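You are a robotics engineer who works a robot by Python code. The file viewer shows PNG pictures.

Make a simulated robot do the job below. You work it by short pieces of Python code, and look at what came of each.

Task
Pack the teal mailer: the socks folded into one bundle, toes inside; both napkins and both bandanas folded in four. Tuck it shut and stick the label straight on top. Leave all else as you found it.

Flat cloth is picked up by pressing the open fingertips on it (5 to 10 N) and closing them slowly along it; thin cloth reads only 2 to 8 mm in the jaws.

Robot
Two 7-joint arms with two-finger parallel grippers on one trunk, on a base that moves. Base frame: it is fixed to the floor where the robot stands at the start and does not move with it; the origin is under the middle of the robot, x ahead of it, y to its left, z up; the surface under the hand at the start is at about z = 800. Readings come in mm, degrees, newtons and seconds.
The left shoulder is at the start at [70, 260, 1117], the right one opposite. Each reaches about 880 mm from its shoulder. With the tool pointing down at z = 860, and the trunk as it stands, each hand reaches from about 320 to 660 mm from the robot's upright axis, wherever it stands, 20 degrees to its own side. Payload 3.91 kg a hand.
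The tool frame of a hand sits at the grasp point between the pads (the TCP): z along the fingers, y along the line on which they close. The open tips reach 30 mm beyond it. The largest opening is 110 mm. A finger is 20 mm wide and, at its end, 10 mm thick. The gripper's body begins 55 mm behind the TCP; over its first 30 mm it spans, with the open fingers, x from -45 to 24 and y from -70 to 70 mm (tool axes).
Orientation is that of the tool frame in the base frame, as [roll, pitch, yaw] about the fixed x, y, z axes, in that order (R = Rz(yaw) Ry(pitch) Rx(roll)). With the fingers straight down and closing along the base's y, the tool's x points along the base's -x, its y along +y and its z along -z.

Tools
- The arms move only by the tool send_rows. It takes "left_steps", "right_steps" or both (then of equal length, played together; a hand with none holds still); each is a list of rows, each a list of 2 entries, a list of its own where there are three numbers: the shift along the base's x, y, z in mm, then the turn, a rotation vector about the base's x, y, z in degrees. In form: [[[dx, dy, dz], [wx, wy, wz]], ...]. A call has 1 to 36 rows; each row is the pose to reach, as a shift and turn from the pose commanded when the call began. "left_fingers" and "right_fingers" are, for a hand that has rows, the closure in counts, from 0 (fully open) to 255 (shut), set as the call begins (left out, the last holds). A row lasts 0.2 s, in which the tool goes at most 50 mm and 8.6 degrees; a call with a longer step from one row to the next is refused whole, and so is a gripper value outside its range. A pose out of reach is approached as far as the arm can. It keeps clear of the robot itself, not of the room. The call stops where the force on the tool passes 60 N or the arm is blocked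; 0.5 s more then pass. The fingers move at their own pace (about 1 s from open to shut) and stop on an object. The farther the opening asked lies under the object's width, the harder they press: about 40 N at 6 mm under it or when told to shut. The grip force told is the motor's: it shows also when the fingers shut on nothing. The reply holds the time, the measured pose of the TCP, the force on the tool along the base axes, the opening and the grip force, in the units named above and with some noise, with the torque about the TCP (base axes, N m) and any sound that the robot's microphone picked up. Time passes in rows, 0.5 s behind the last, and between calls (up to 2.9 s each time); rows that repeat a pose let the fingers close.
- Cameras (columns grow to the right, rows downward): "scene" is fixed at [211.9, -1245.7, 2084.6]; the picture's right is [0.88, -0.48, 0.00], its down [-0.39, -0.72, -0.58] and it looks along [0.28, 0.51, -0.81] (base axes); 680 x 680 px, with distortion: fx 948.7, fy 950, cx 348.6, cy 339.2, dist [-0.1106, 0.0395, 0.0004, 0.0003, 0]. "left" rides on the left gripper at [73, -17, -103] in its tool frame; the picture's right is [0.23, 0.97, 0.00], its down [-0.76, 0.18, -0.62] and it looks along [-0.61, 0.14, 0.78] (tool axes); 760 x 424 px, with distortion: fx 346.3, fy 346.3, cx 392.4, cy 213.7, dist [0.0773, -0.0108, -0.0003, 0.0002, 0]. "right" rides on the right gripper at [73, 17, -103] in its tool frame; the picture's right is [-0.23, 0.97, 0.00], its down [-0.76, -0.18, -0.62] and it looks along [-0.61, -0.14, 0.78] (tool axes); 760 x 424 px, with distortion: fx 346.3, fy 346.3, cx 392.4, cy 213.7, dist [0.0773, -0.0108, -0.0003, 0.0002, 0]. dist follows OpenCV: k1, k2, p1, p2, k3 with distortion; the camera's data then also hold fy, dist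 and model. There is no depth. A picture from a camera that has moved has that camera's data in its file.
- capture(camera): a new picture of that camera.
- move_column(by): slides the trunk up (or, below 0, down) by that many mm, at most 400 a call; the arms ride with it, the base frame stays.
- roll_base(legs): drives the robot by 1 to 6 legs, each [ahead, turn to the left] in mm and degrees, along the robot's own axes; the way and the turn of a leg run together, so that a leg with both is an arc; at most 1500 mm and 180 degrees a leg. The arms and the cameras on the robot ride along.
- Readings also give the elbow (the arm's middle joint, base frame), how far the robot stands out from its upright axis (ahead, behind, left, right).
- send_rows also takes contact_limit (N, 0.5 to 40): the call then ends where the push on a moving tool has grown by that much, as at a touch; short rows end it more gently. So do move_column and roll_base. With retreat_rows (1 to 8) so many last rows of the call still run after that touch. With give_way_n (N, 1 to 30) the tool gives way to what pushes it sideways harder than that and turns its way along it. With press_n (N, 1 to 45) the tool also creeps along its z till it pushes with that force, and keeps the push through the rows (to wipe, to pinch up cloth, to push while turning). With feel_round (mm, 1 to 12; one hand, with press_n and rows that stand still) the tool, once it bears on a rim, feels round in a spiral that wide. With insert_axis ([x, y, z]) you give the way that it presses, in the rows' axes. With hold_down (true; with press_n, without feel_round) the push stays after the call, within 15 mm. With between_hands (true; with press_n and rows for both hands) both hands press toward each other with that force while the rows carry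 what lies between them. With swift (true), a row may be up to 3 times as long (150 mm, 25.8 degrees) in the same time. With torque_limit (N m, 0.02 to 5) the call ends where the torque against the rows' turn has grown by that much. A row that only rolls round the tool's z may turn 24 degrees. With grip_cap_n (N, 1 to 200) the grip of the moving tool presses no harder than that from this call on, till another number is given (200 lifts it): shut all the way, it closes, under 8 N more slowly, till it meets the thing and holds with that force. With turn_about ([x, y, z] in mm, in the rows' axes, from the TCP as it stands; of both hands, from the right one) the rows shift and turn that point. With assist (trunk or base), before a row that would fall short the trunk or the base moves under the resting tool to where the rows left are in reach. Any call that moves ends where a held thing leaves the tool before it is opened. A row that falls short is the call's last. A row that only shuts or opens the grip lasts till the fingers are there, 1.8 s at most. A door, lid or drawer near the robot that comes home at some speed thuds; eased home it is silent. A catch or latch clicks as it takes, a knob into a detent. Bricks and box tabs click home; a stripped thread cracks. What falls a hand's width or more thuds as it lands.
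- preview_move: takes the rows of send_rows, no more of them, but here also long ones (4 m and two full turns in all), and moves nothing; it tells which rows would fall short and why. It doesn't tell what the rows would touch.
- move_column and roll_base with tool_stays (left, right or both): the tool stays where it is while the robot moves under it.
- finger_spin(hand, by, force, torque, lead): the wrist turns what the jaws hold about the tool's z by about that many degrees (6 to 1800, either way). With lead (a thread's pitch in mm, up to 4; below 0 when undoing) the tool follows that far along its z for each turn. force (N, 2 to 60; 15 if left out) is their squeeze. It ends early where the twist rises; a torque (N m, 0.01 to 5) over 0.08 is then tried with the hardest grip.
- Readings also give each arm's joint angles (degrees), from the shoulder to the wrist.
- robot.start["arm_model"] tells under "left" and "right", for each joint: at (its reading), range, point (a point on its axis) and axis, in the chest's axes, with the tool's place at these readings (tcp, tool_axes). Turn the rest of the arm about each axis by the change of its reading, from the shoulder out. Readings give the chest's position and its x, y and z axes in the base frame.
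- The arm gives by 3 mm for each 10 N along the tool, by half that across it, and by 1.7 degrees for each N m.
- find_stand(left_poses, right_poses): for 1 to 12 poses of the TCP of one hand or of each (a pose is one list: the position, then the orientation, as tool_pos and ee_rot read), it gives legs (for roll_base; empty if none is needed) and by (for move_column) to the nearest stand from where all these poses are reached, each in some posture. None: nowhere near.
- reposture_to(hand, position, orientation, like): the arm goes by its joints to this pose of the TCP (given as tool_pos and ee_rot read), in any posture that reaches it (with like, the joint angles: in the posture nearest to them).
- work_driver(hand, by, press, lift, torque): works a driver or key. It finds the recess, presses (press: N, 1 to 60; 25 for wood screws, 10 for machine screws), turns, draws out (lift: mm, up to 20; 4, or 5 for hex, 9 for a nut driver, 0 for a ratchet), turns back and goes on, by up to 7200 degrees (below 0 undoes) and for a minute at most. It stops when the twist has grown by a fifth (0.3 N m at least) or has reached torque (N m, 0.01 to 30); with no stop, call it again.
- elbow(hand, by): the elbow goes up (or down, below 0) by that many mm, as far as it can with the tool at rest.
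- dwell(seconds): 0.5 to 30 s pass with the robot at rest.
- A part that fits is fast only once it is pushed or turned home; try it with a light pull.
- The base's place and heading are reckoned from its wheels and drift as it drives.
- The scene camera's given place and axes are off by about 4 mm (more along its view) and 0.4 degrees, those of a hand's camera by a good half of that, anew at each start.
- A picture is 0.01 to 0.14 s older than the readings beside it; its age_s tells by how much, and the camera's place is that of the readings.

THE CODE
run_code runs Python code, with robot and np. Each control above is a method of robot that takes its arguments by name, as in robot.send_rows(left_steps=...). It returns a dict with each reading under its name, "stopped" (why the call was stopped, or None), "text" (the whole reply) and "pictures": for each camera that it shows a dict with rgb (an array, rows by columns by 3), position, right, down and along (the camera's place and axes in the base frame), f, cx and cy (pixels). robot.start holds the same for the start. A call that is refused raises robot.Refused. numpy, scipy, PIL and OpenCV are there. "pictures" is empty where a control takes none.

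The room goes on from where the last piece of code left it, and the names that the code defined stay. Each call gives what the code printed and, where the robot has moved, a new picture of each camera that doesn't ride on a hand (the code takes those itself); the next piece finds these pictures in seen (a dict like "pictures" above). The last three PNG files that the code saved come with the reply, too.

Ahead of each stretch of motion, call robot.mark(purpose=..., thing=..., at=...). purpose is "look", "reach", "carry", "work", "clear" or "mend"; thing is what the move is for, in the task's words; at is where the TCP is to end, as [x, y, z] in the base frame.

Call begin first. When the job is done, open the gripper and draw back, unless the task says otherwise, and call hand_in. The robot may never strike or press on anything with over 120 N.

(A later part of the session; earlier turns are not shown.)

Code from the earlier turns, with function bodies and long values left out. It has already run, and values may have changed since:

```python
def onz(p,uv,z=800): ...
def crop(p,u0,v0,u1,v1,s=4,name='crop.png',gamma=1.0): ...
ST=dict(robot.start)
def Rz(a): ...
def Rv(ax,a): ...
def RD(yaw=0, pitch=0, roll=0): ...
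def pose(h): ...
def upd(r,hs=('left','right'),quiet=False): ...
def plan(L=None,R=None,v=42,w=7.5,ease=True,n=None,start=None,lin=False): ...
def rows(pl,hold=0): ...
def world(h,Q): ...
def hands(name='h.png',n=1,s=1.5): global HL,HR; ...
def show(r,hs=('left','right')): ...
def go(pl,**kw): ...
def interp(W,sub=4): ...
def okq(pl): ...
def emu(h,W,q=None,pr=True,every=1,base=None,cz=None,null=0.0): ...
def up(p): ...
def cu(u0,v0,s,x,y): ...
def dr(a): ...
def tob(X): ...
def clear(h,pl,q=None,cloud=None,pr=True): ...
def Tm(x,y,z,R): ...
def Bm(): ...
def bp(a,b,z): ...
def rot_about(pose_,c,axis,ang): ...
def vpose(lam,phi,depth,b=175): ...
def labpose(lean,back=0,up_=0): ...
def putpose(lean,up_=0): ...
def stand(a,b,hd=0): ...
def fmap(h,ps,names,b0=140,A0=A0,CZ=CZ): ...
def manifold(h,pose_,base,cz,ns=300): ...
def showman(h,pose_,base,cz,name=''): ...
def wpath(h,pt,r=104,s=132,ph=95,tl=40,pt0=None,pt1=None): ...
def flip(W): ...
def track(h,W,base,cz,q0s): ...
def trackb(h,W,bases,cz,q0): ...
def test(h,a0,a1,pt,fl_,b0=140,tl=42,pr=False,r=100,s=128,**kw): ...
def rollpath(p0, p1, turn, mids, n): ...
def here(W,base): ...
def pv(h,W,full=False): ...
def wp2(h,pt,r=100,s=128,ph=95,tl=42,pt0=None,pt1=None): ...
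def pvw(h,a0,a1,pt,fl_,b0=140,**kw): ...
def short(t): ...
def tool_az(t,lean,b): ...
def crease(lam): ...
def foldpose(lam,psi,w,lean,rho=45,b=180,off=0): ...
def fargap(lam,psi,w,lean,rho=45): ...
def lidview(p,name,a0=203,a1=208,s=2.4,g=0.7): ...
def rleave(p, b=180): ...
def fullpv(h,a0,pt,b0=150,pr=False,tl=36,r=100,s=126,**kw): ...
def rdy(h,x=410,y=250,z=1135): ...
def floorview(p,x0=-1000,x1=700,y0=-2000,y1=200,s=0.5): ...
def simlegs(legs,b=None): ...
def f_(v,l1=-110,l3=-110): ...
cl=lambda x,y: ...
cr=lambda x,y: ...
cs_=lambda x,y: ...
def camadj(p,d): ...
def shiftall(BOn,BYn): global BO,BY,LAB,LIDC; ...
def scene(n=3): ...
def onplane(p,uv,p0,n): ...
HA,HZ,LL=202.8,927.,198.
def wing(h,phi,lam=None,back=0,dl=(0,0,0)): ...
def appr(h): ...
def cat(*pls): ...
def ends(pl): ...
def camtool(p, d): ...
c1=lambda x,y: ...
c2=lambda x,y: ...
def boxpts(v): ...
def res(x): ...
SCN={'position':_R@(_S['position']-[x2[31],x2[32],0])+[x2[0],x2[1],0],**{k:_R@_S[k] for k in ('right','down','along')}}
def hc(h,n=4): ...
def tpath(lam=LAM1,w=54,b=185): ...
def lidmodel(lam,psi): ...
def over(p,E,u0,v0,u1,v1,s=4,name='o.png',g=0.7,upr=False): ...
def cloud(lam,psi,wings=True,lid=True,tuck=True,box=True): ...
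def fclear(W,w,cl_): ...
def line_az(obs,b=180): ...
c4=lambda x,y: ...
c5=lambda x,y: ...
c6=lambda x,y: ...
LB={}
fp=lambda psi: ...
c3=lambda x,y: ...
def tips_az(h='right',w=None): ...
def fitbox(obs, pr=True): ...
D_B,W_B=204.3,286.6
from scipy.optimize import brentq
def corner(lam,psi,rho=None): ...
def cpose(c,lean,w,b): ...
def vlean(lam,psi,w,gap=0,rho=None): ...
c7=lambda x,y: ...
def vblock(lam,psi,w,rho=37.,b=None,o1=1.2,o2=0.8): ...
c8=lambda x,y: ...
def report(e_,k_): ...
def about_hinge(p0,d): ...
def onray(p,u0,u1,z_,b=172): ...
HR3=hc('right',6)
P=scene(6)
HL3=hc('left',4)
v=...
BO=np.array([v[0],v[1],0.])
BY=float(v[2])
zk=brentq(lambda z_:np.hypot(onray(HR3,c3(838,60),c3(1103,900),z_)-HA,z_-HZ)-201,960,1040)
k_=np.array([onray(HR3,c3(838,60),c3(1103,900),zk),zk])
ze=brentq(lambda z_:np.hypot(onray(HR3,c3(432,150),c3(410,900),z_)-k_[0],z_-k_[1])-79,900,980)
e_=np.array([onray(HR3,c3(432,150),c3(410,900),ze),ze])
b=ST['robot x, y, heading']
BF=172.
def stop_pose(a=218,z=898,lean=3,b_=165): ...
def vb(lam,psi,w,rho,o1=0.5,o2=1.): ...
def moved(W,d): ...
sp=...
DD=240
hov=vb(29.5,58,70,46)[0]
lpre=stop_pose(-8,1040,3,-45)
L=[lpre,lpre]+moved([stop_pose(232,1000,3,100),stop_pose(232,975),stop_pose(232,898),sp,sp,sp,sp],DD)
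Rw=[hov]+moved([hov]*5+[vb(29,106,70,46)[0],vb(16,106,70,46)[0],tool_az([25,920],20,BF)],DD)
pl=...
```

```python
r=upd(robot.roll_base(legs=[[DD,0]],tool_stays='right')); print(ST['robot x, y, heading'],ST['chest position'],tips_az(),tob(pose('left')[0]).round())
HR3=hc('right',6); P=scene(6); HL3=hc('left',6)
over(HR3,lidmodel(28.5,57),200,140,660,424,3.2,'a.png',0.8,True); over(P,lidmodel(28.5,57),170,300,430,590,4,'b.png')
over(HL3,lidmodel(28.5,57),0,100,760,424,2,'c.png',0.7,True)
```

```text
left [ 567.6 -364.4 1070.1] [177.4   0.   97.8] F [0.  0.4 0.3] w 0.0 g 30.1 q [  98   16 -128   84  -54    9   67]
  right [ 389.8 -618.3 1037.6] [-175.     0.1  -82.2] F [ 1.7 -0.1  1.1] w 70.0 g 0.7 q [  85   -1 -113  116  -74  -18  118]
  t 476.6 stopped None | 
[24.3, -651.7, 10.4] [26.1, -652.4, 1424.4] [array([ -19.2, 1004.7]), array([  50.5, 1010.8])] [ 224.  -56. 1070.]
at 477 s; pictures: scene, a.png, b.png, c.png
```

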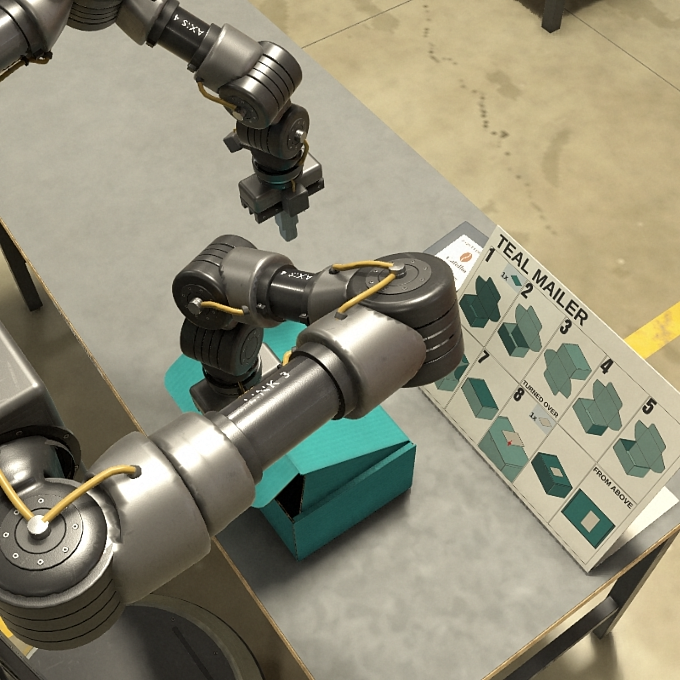

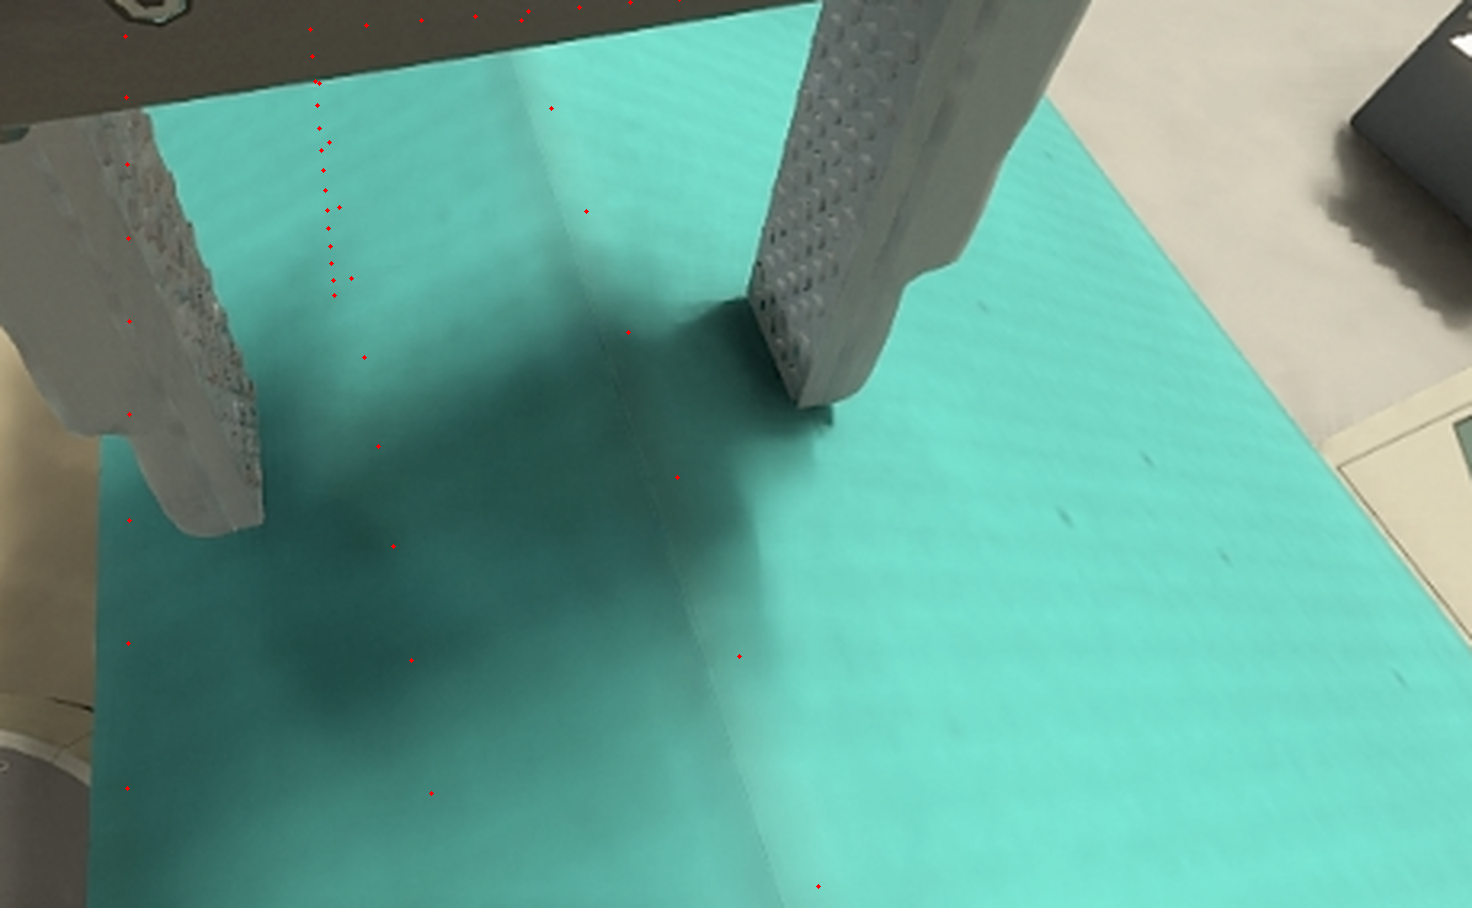

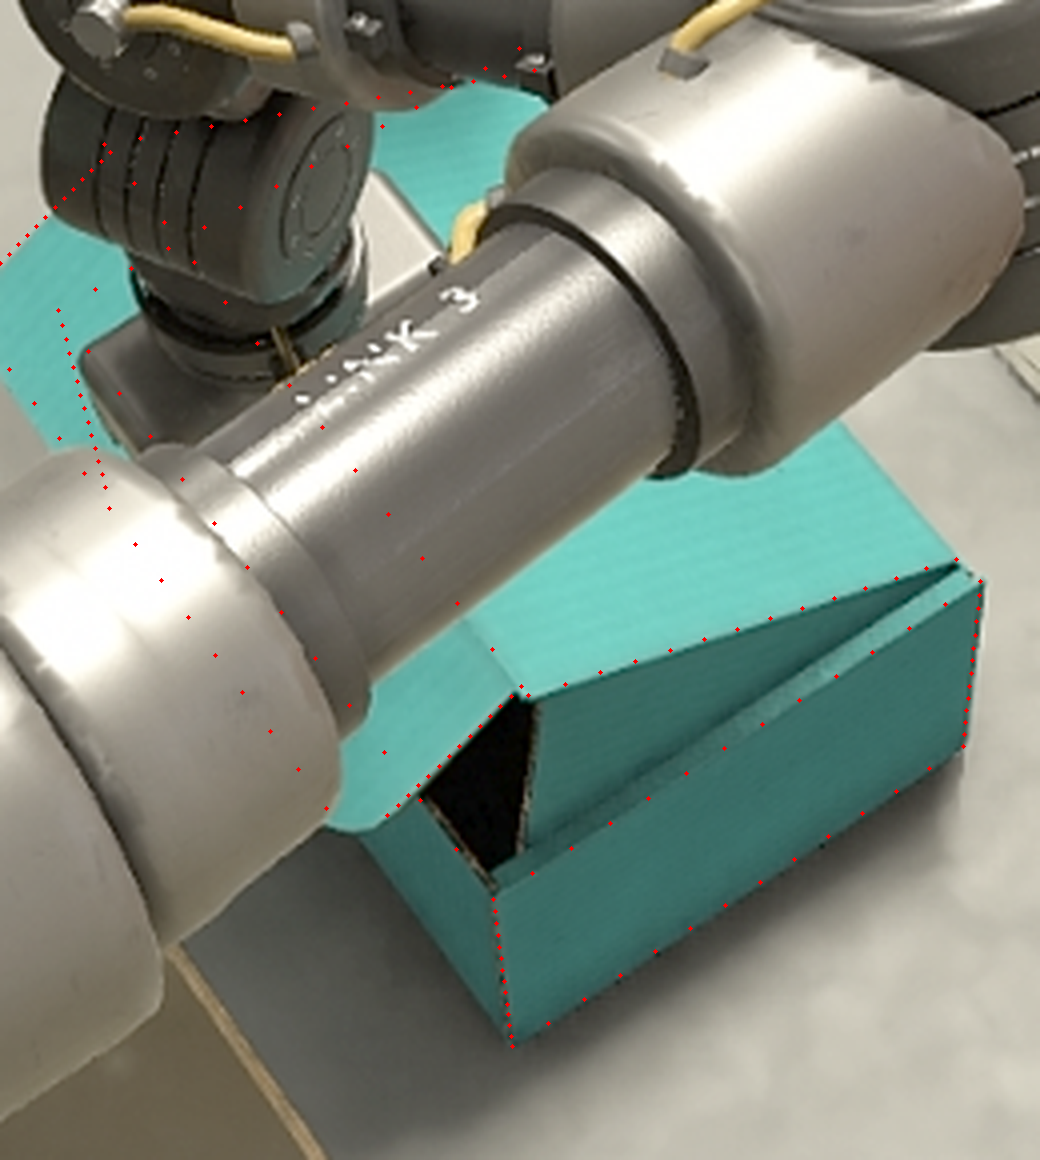

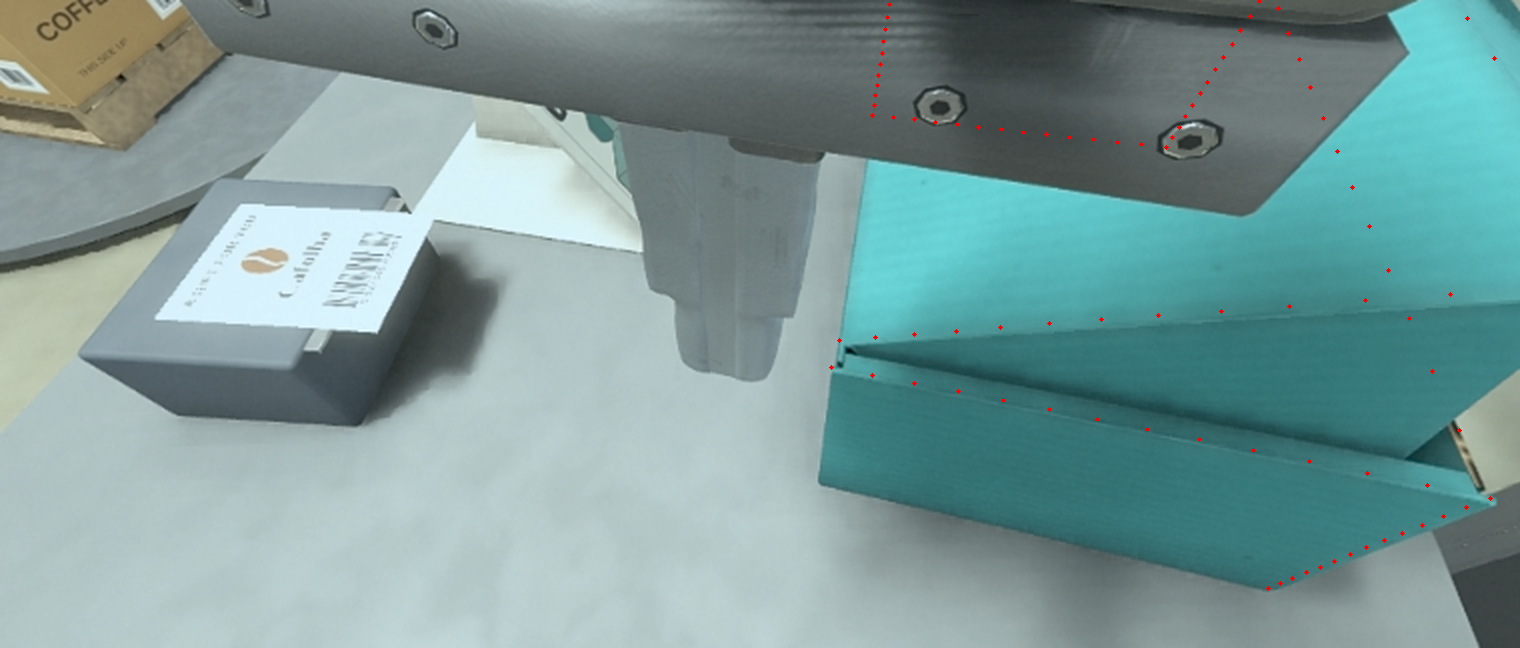

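```python
HL4=HL3; crop(up(HL4),400,250,760,410,4.2,'a.png',0.7); crop(up(HL4),30,180,230,320,7,'b.png',1.4)
```

```text
at 477 s; pictures: a.png, b.png
```

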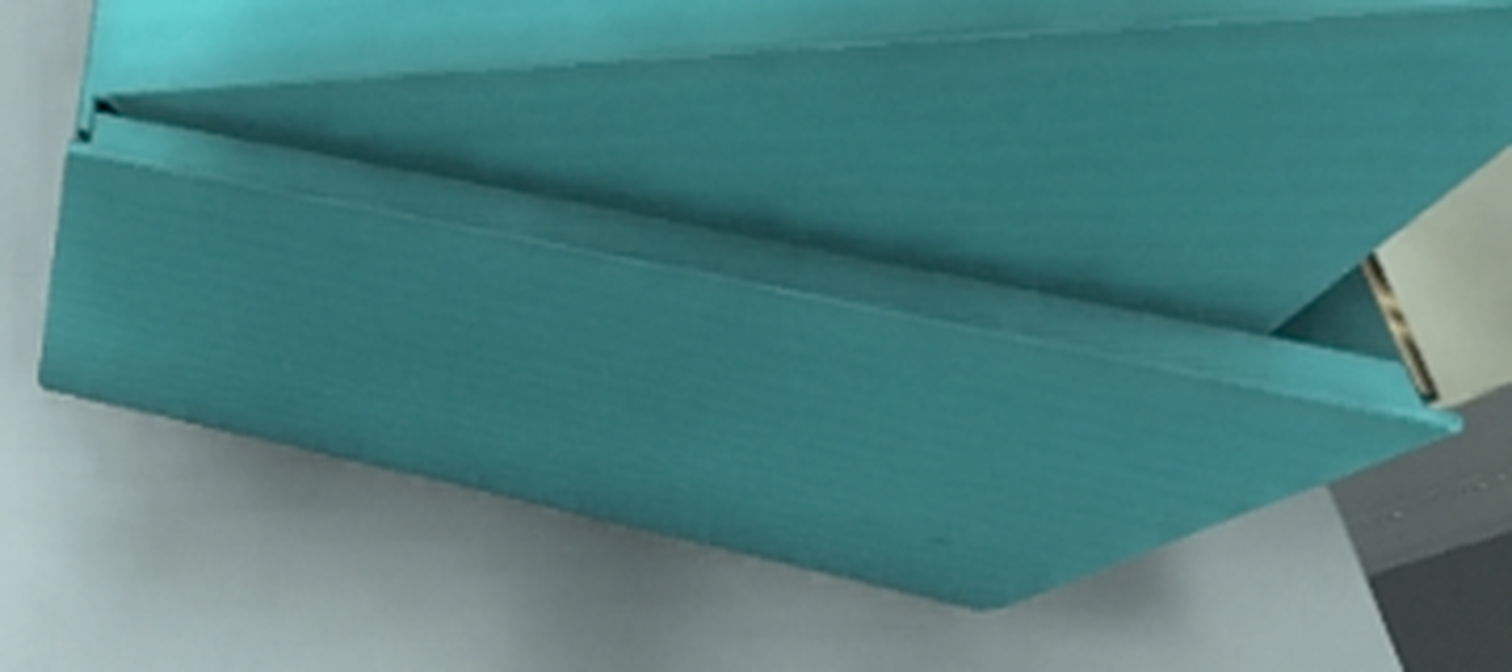

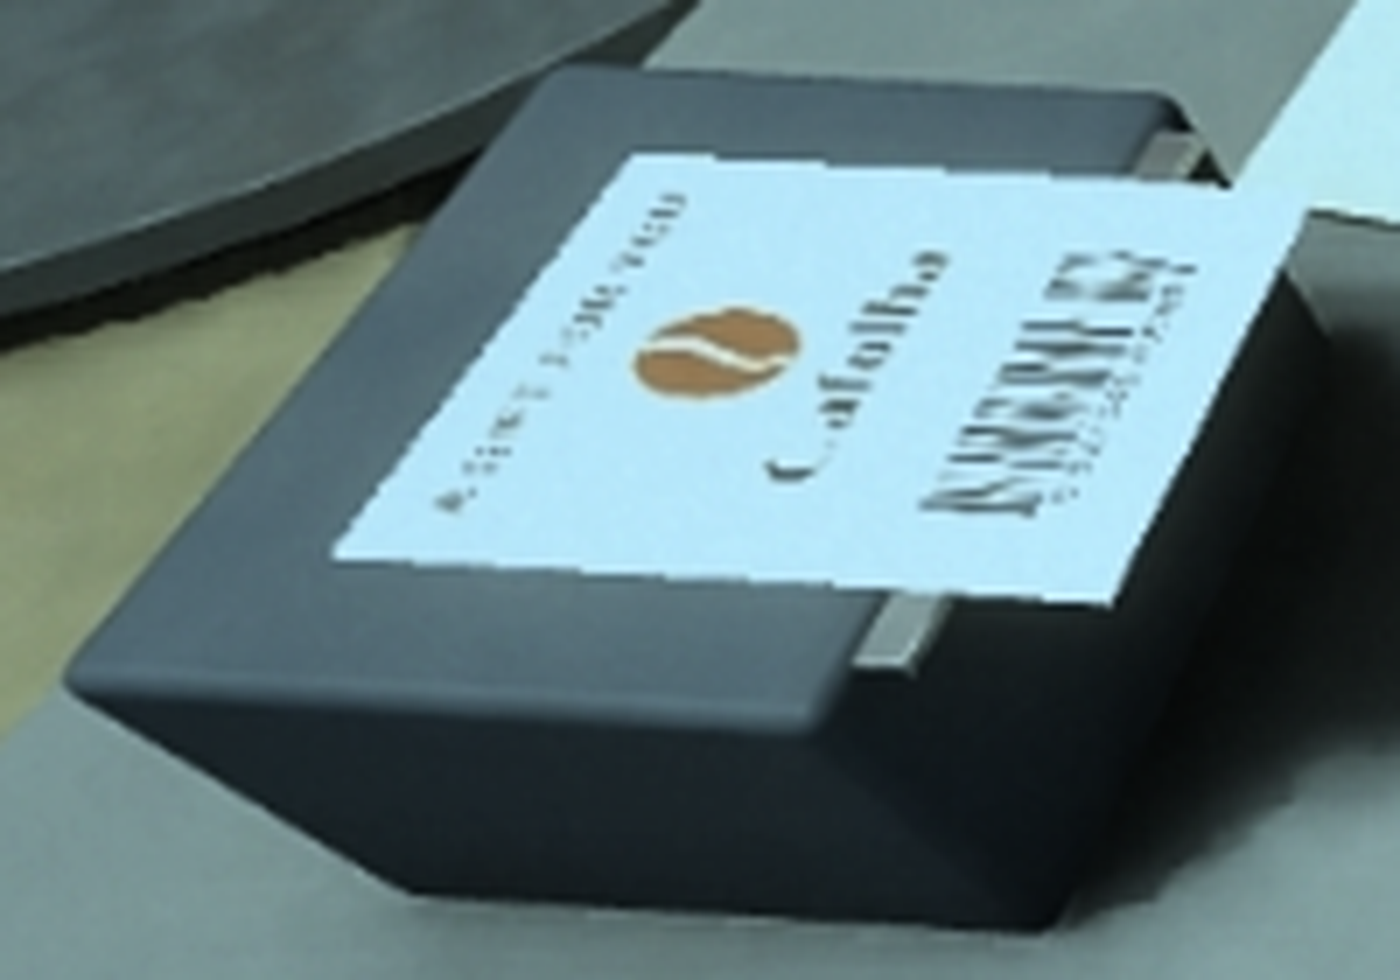

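```python
c9=lambda x,y:cu(400,250,4.2,x,y); c10=lambda x,y:cu(30,180,7,x,y)
vs=fitbox([(P,c4(495,897),(0,W_B,927)),(P,c4(514,1047),(0,W_B,800)),(P,c4(983,582),(D_B,W_B,927)),(P,c4(965,749),(D_B,W_B,800))])
vl=fitbox([(HL4,c9(67,152),(D_B,0,927)),(HL4,c9(38,386),(D_B,0,800)),(HL4,c9(1462,430),(0,0,927)),(HL4,c9(990,611),(0,0,800))])
def rescene(vs,vr):
    global SCN,BO,BY,LB
    Rm=Rz(vr[2]-vs[2]); f=lambda X:Rm@(X-[vs[0],vs[1],0])+[vr[0],vr[1],0]
    SCN={'position':f(SCN['position']),**{k:Rm@SCN[k] for k in ('right','down','along')}}; LB={k:f(X) for k,X in LB.items()}
    BO=np.array([vr[0],vr[1],0.]); BY=float(vr[2])
vr=vl.copy(); vr[2]=(vl[2]+vs[2])/2; rescene(vs,vr)
LBo={'NL':c10(1113,606),'FL':c10(330,556),'FR':c10(632,154),'bar':c10(914,671)}
for k,uv in LBo.items(): print(k,tob(LB[k]).round(1),tob(onz(HL4,uv,872.5)[0]).round(1))
c11=lambda x,y:cu(200,140,3.2,x,y)
zk=brentq(lambda z_:np.hypot(onray(HR3,c11(516,60),c11(785,900),z_)-HA,z_-HZ)-201,960,1060); k_=np.array([onray(HR3,c11(516,60),c11(785,900),zk),zk])
ze=brentq(lambda z_:np.hypot(onray(HR3,c11(101,450),c11(88,900),z_)-k_[0],z_-k_[1])-79,900,1010); e_=np.array([onray(HR3,c11(101,450),c11(88,900),ze),ze])
la=report(e_,k_); print(tob(pose('right')[0]).round(1))
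L=[stop_pose(234,1010,3,50),stop_pose(236,965,3,155),stop_pose(234,905),stop_pose(218,898)]
pl=plan(L=L,v=38); print(len(pl['left']),okq(pl)); o=clear('left',pl,cloud=cloud(28.5,57)); print(fclear(pl['left'],0,cloud(28.5,57)).min(1).round())
```

```text
box [ 355.3 -449.4    7.5] rel [ 1.6 -0.   0. ] res [-0.1  0.3 -0.1 -0.2  0.1  0.1  0.1 -0.3]
box [ 352.7 -448.3    7.8] rel [-0.8 -1.5  0. ] res [-0.3  0.4  0.1 -0.5  0.1  0.5  0.1 -0.8]
NL [431.    2.6 872. ] [429.2   3.6 872.5]
FL [543.7 -11.3 874. ] [543.6  -9.8 872.5]
FR [554.5  64.3 872.9] [553.2  65.7 872.5]
bar [454.5 -11.4 870.9] [450.6 -11.  872.5]
edge [-42.1 981.2] crease [  25.6 1021.9] len 79.0 theta 211.0 lam 28.2 psi 59.2 LL 201.0 dist 250.8
[ -18.1 1004.7] [  51.6 1010.8] near: along,off 46.4 7.8 far: 28.2 2.4
[  14.1  173.5 1037.6]
10 OK
left clear fore,wrist,neck,body,cam [112.  68.  57.  19.  60.] err 1.9
[109.  96.  88.  80.  71.  61.  45.  22.   9.   0.]
at 477 s; pictures: scene
```

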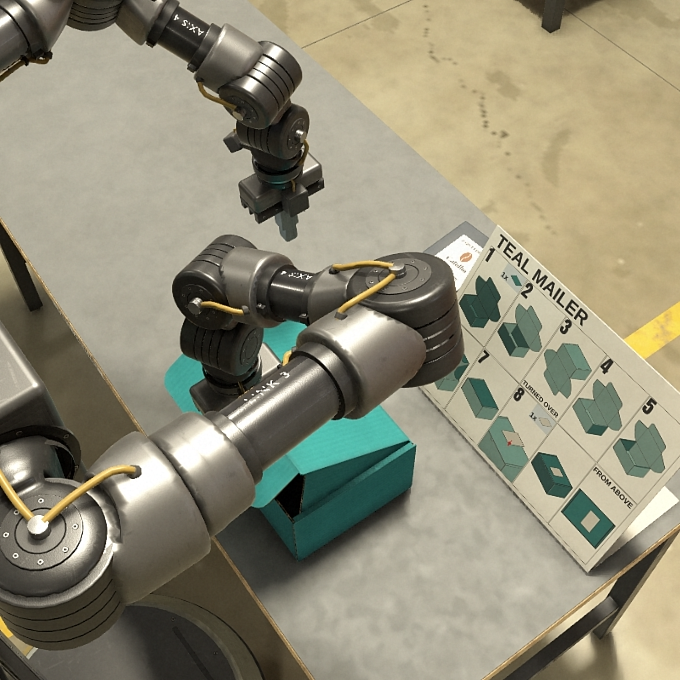

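```python
p1=plan(L=[stop_pose(234,1010,3,50,),stop_pose(236,965,3,158),stop_pose(231,903,3,170)],v=40)
p2=plan(L=[stop_pose(219.5,898,3,170)],v=6,start=ends(p1)); pl=cat(p1,p2); print(len(pl['left']))
robot.mark(purpose='reach',thing="the mailer's back wall",at=np.round(pl['left'][-1][0]).tolist())
r=go(pl); show(r,('right',))
HR3=hc('right',6); P=scene(6); HL3=hc('left',6)
over(HR3,lidmodel(28.2,59),200,140,660,424,3.2,'a.png',0.8,True); over(P,lidmodel(28.2,59),170,300,430,590,4,'b.png')
over(HL3,lidmodel(28.2,59),0,100,760,424,2,'c.png',0.7,True)
```

```text
13
PREVIEW: left hand would fall short: row 9, 10 (row 9: the arm would meet the other arm; short by 8.0 mm and 0.0 degrees; another posture of the arm reaches the last pose; with assist the robot looks for a place from which the rows are in reach)
Traceback (most recent call last):
  File "code225", line 4, in <module>
    r=go(pl); show(r,('right',))
  File "code24", line 10, in go
    if not ok(pl): raise RuntimeError('not in reach')
                   ^^^^^^^^^^^^^^^^^^^^^^^^^^^^^^^^^^
RuntimeError: not in reach
at 477 s; pictures: scene
```

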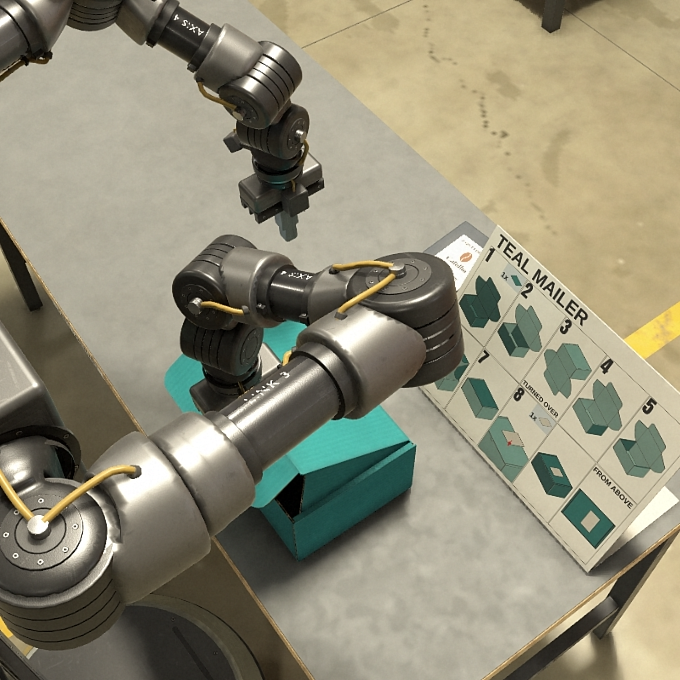

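```python
BF=float(tob(pose('right')[0])[1])
Rp=[vb(28.2,62,70,46,o2=2)[0],vb(28.5,85,70,46,o2=2)[0],vb(28.5,106,70,46,o2=2)[0],vb(17,106,70,46,o2=2)[0],tool_az([25,920],20,BF)]
for bl in (160,152,145):
    p1=plan(L=[stop_pose(234,1010,2,45),stop_pose(236,965,2,bl-14),stop_pose(231,903,2,bl)],v=40)
    p2=plan(L=[stop_pose(219,898,2,bl)],v=6,start=ends(p1)); pl=cat(p1,p2); n=len(pl['left'])
    print(bl,robot.preview_move(**rows({'left':pl['left']+[pl['left'][-1]]*5,'right':[pose('right')]*n+Rp}))['text'][:160])
E=emu('left',pl['left'],pr=False); _,_,a_=world('left',E[-1:,:7]); _,_,b_=world('right',ST['right_joint angles']); print(tob(a_[0,3:]).round(),tob(b_[0,3:]).round())
```

```text
160 every row is in reach
152 every row is in reach
145 every row is in reach
[[  51.   14. 1317.]
 [ 190.  154. 1191.]
 [ 213.  146. 1118.]
 [ 215.  146. 1063.]] [[ 105.  361. 1381.]
 [  12.  161. 1302.]
 [  -3.  173. 1227.]
 [   2.  173. 1172.]]
at 477 s; pictures: scene
```

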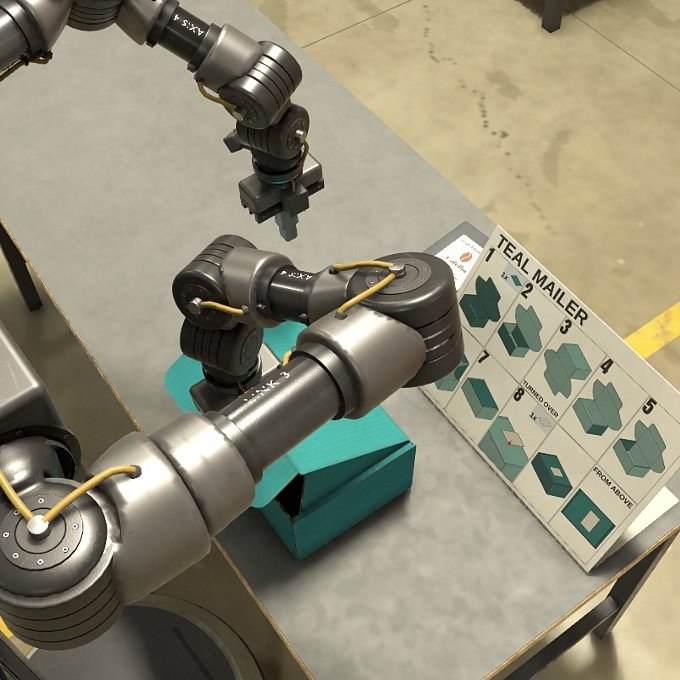

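```python
bl=155
p1=plan(L=[stop_pose(235,1005,2,45),stop_pose(237,960,2,bl-20),stop_pose(231,903,2,bl)],v=38)
p2=plan(L=[stop_pose(219,898,2,bl)],v=6,start=ends(p1)); pl=cat(p1,p2)
robot.mark(purpose='reach',thing="the mailer's back wall",at=np.round(pl['left'][-1][0]).tolist())
r=go(pl); show(r,('right',))
HR3=hc('right',6); P=scene(6); HL3=hc('left',6)
over(HR3,lidmodel(28.2,59),200,140,660,424,3.2,'a.png',0.8,True); over(P,lidmodel(28.2,59),170,300,430,590,4,'b.png')
over(HL3,lidmodel(28.2,59),0,100,760,424,2,'c.png',0.7,True)
```

```text
left [ 589.4 -572.3  928.3] [178.    0.2  97.8] F [0.2 0.4 0.4] w 0.0 g 29.6 q [  73  -18 -125   35  -58   11   59]
  t 479.5 stopped None | 
  right [ 389.8 -618.3 1037.6] [-175.1    0.1  -82.2] F [ 0.3 -0.6  0.5] w 69.6 g 0.1 q [  85   -1 -112  116  -74  -18  118]
  t 479.5 stopped None |
at 480 s; pictures: scene, a.png, b.png, c.png
```

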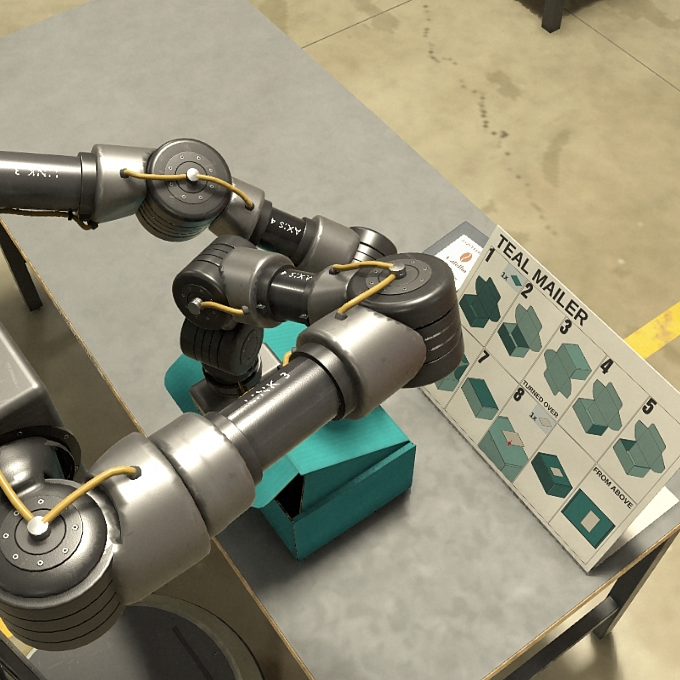

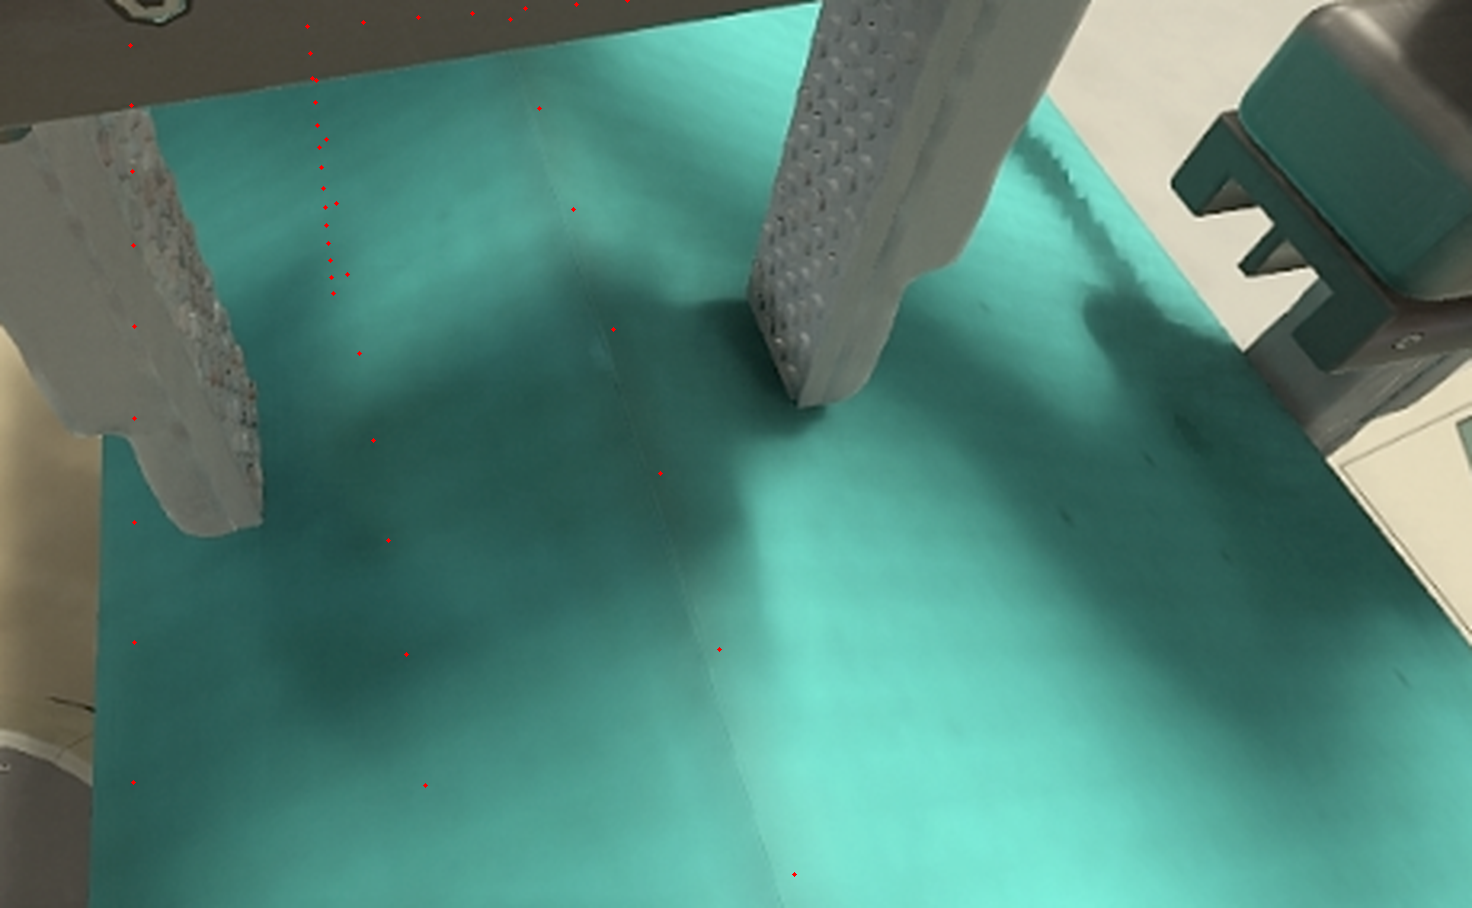

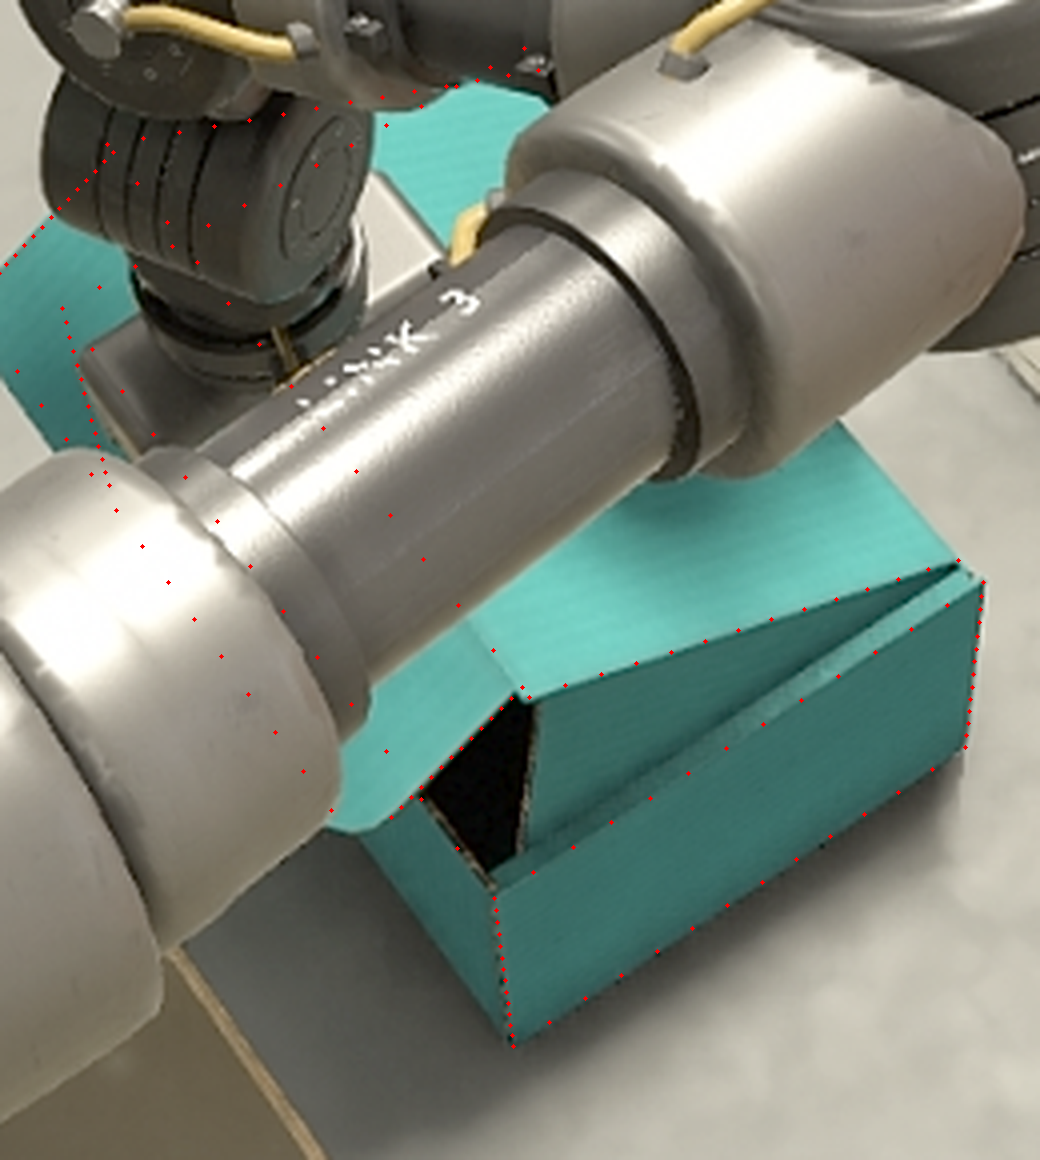

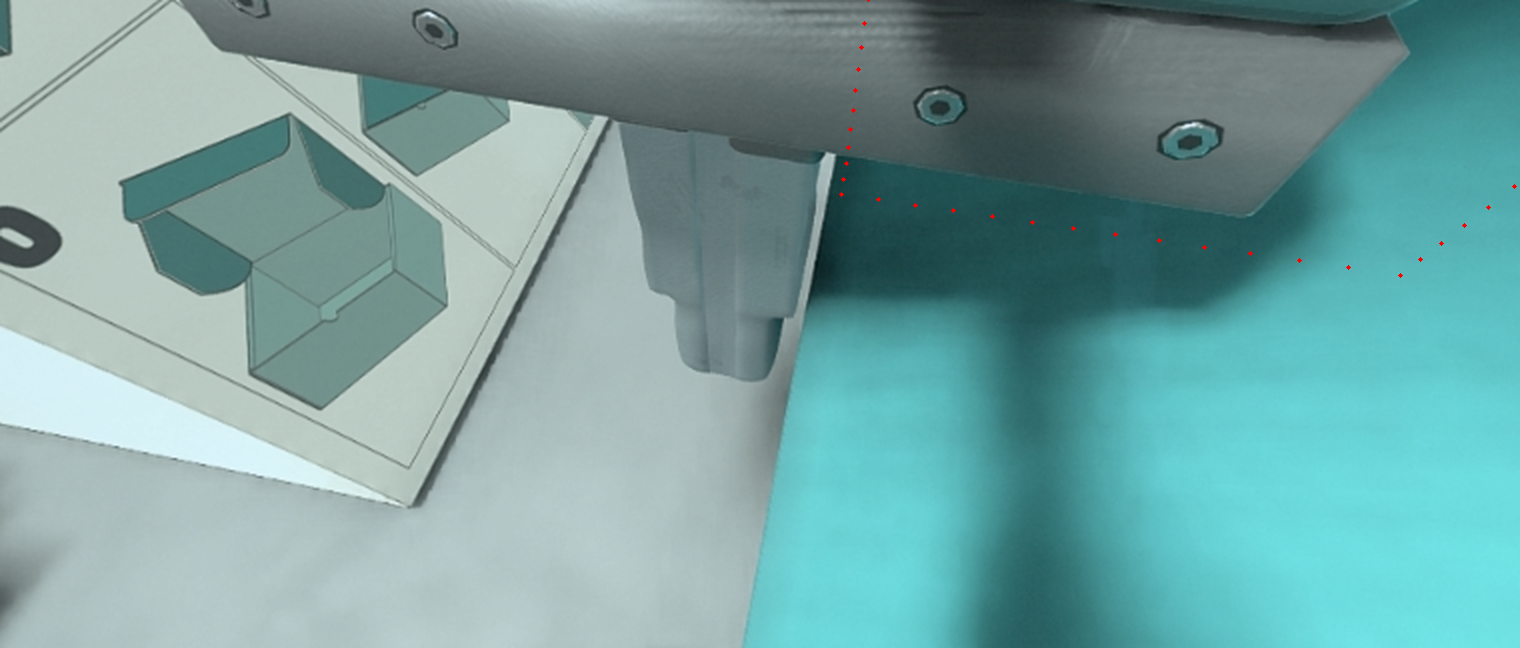

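```python
W=[vb(28.3,p,69.6,46,o1=0.8,o2=4)[0] for p in (62,75,88,100)]+[vb(27.5,108.5,69.6,46,o1=0.8,o2=2.5)[0]]
pl=plan(R=W,v=9); lp=stop_pose(216,898,2,bl); pl['left']=[lp]*len(pl['right']); print(len(pl['right']),okq(pl))
robot.mark(purpose='work',thing="the mailer's tuck flap",at=np.round(W[-1][0]).tolist())
r=go(pl); print(tips_az())
HR3=hc('right',6); P=scene(6); HL3=hc('left',3)
over(HR3,lidmodel(27.5,107),200,140,660,424,3.2,'a.png',0.7,True); over(P,lidmodel(27.5,107),170,300,430,590,4,'b.png')
```

```text
6 OK
  right [ 417.  -614.5 1013.3] [-165.8    0.2  -82.3] F [-3.9 -0.7  2.1] w 70.0 g 1.8 q [  87   -5 -122  113  -69  -27  120]
  left [ 586.8 -573.8  928.4] [177.8   0.   97.6] F [3.  1.4 0.8] w 0.0 g 30.0 q [  73  -17 -124   37  -58   10   60]
  t 481.1 stopped None | 
[array([ 15. , 975.6]), array([ 82.9, 992.8])]
at 481 s; pictures: scene, a.png, b.png
```

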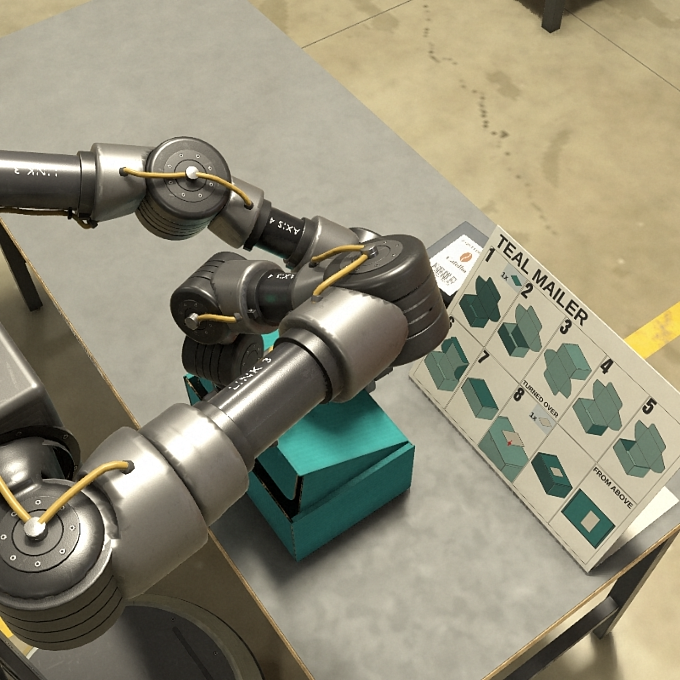

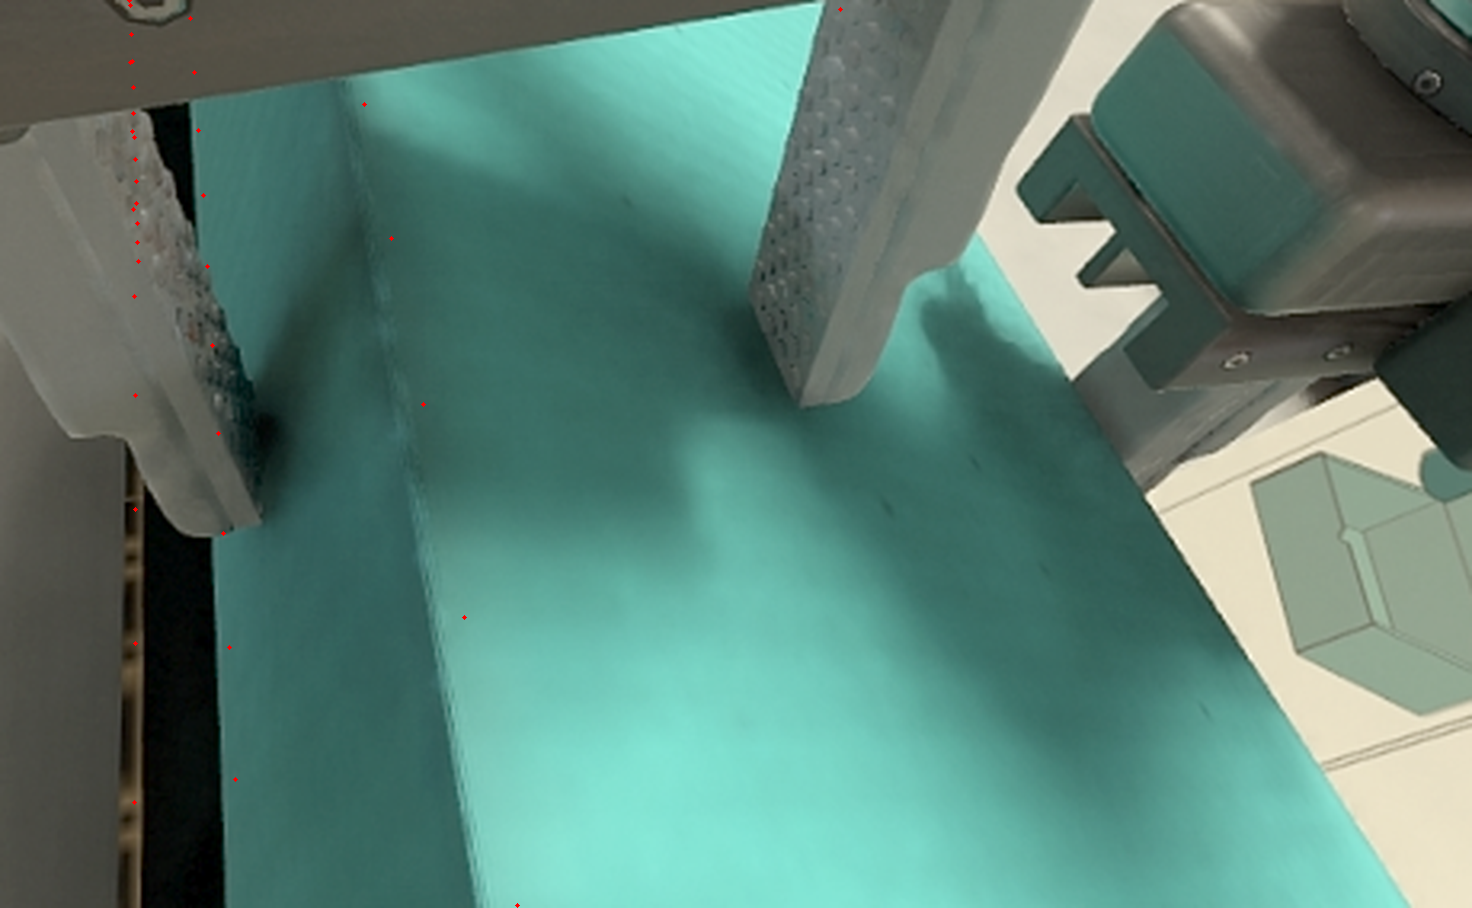

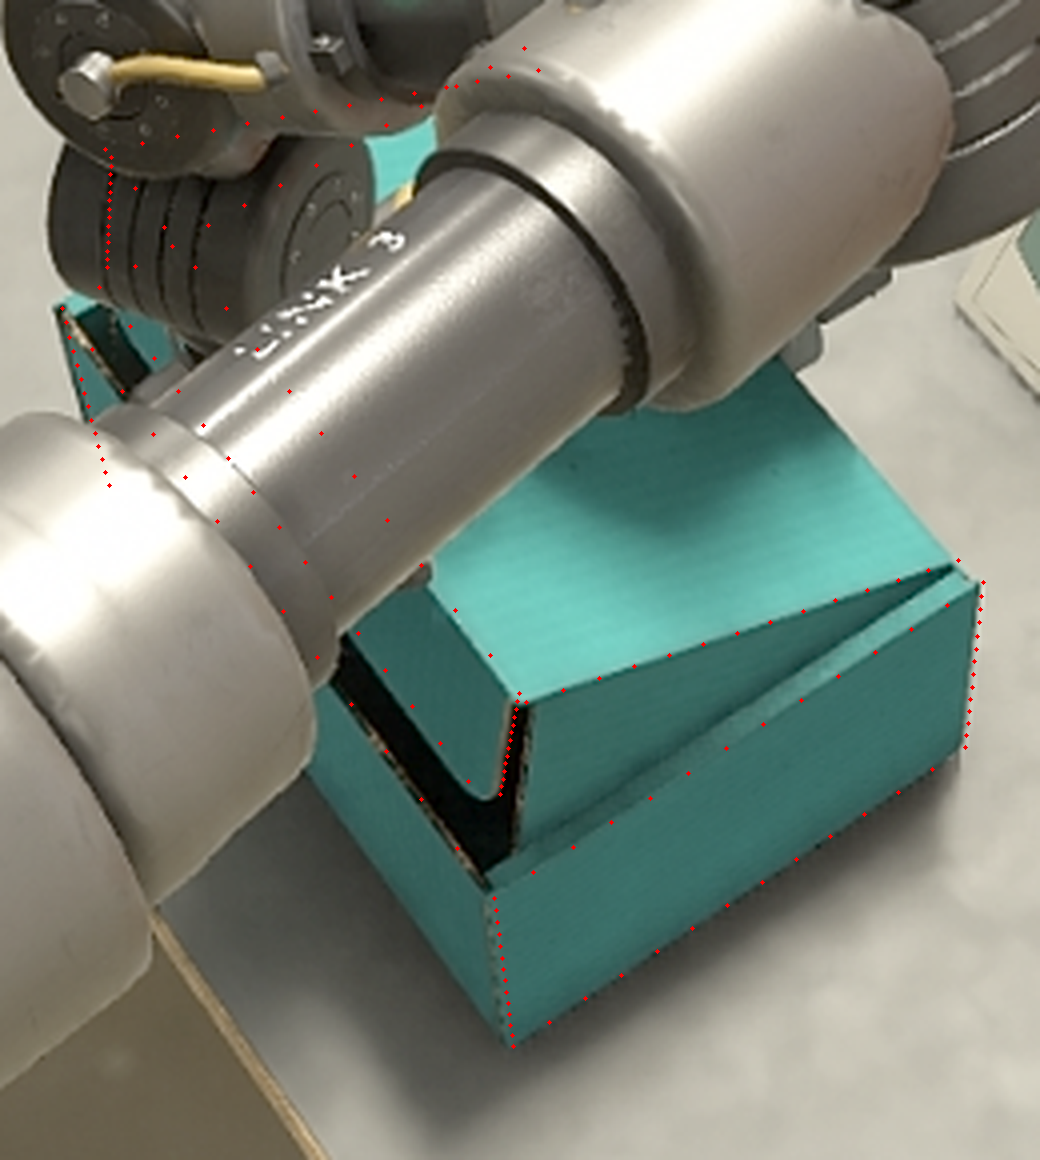

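```python
v=fitbox([(P,c4(489,897),(0,W_B,927)),(P,c4(510,1049),(0,W_B,800)),(P,c4(979,585),(D_B,W_B,927)),(P,c4(960,752),(D_B,W_B,800)),(P,c4(55,308),(0,0,927))])
BO=np.array([v[0],v[1],0.]); BY=float(v[2])
zk=brentq(lambda z_:np.hypot(onray(HR3,c11(343,85),c11(483,900),z_)-HA,z_-HZ)-201,960,1060); k_=np.array([onray(HR3,c11(343,85),c11(483,900),zk),zk])
ze=brentq(lambda z_:np.hypot(onray(HR3,c11(190,110),c11(226,900),z_)-k_[0],z_-k_[1])-79,900,1010); e_=np.array([onray(HR3,c11(190,110),c11(226,900),ze),ze])
la=report(e_,k_); print('rim inner',onray(HR3,c11(143,520),c11(141,890),931),'outer',onray(HR3,c11(124,520),c11(118,890),931))
```

```text
box [ 351.  -447.8    7.6] rel [-1.6 -0.7  0. ] res [-0.1  0.7 -0.5 -0.3 -0.2 -0.1  0.2 -0.6  0.6  0.3]
edge [ 12.6 943. ] crease [  25.2 1021. ] len 79.0 theta 260.9 lam 27.9 psi 108.8 LL 201.0 dist 190.9
[ 16.8 975.6] [ 84.7 992.8] near: along,off 46.2 1.1 far: 65.8 2.9
rim inner 2.8519668360498 outer 0.04468975963449367
at 481 s; pictures: none, as the robot has not moved
```

```python
p0=pose('right'); W=[about_hinge(p0,d) for d in np.linspace(0,la-18,4)[1:]]
pl=plan(R=W,v=9,w=2.6); print(len(pl['right']),okq(pl))
robot.mark(purpose='work',thing="the mailer's lid and tuck flap",at=np.round(W[-1][0]).tolist())
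r=go(pl); print(r['left_contact_force'],tips_az())
HR3=hc('right',6); P=scene(6)
over(HR3,lidmodel(18,108),200,140,660,424,3.2,'a.png',0.7,True); over(P,lidmodel(18,108),170,300,430,590,4,'b.png')
```

```text
5 OK
  right [ 405.3 -616.4  984.1] [-155.9   -0.1  -82.5] F [-3.2 -1.8  2.4] w 70.3 g 2.0 q [  82  -12 -129  112  -75  -40  133]
  t 482.7 stopped None | 
[3.2, 0.9, 0.2] [array([ 11.7, 942.4]), array([ 75.9, 971.1])]
at 483 s; pictures: scene, a.png, b.png
```

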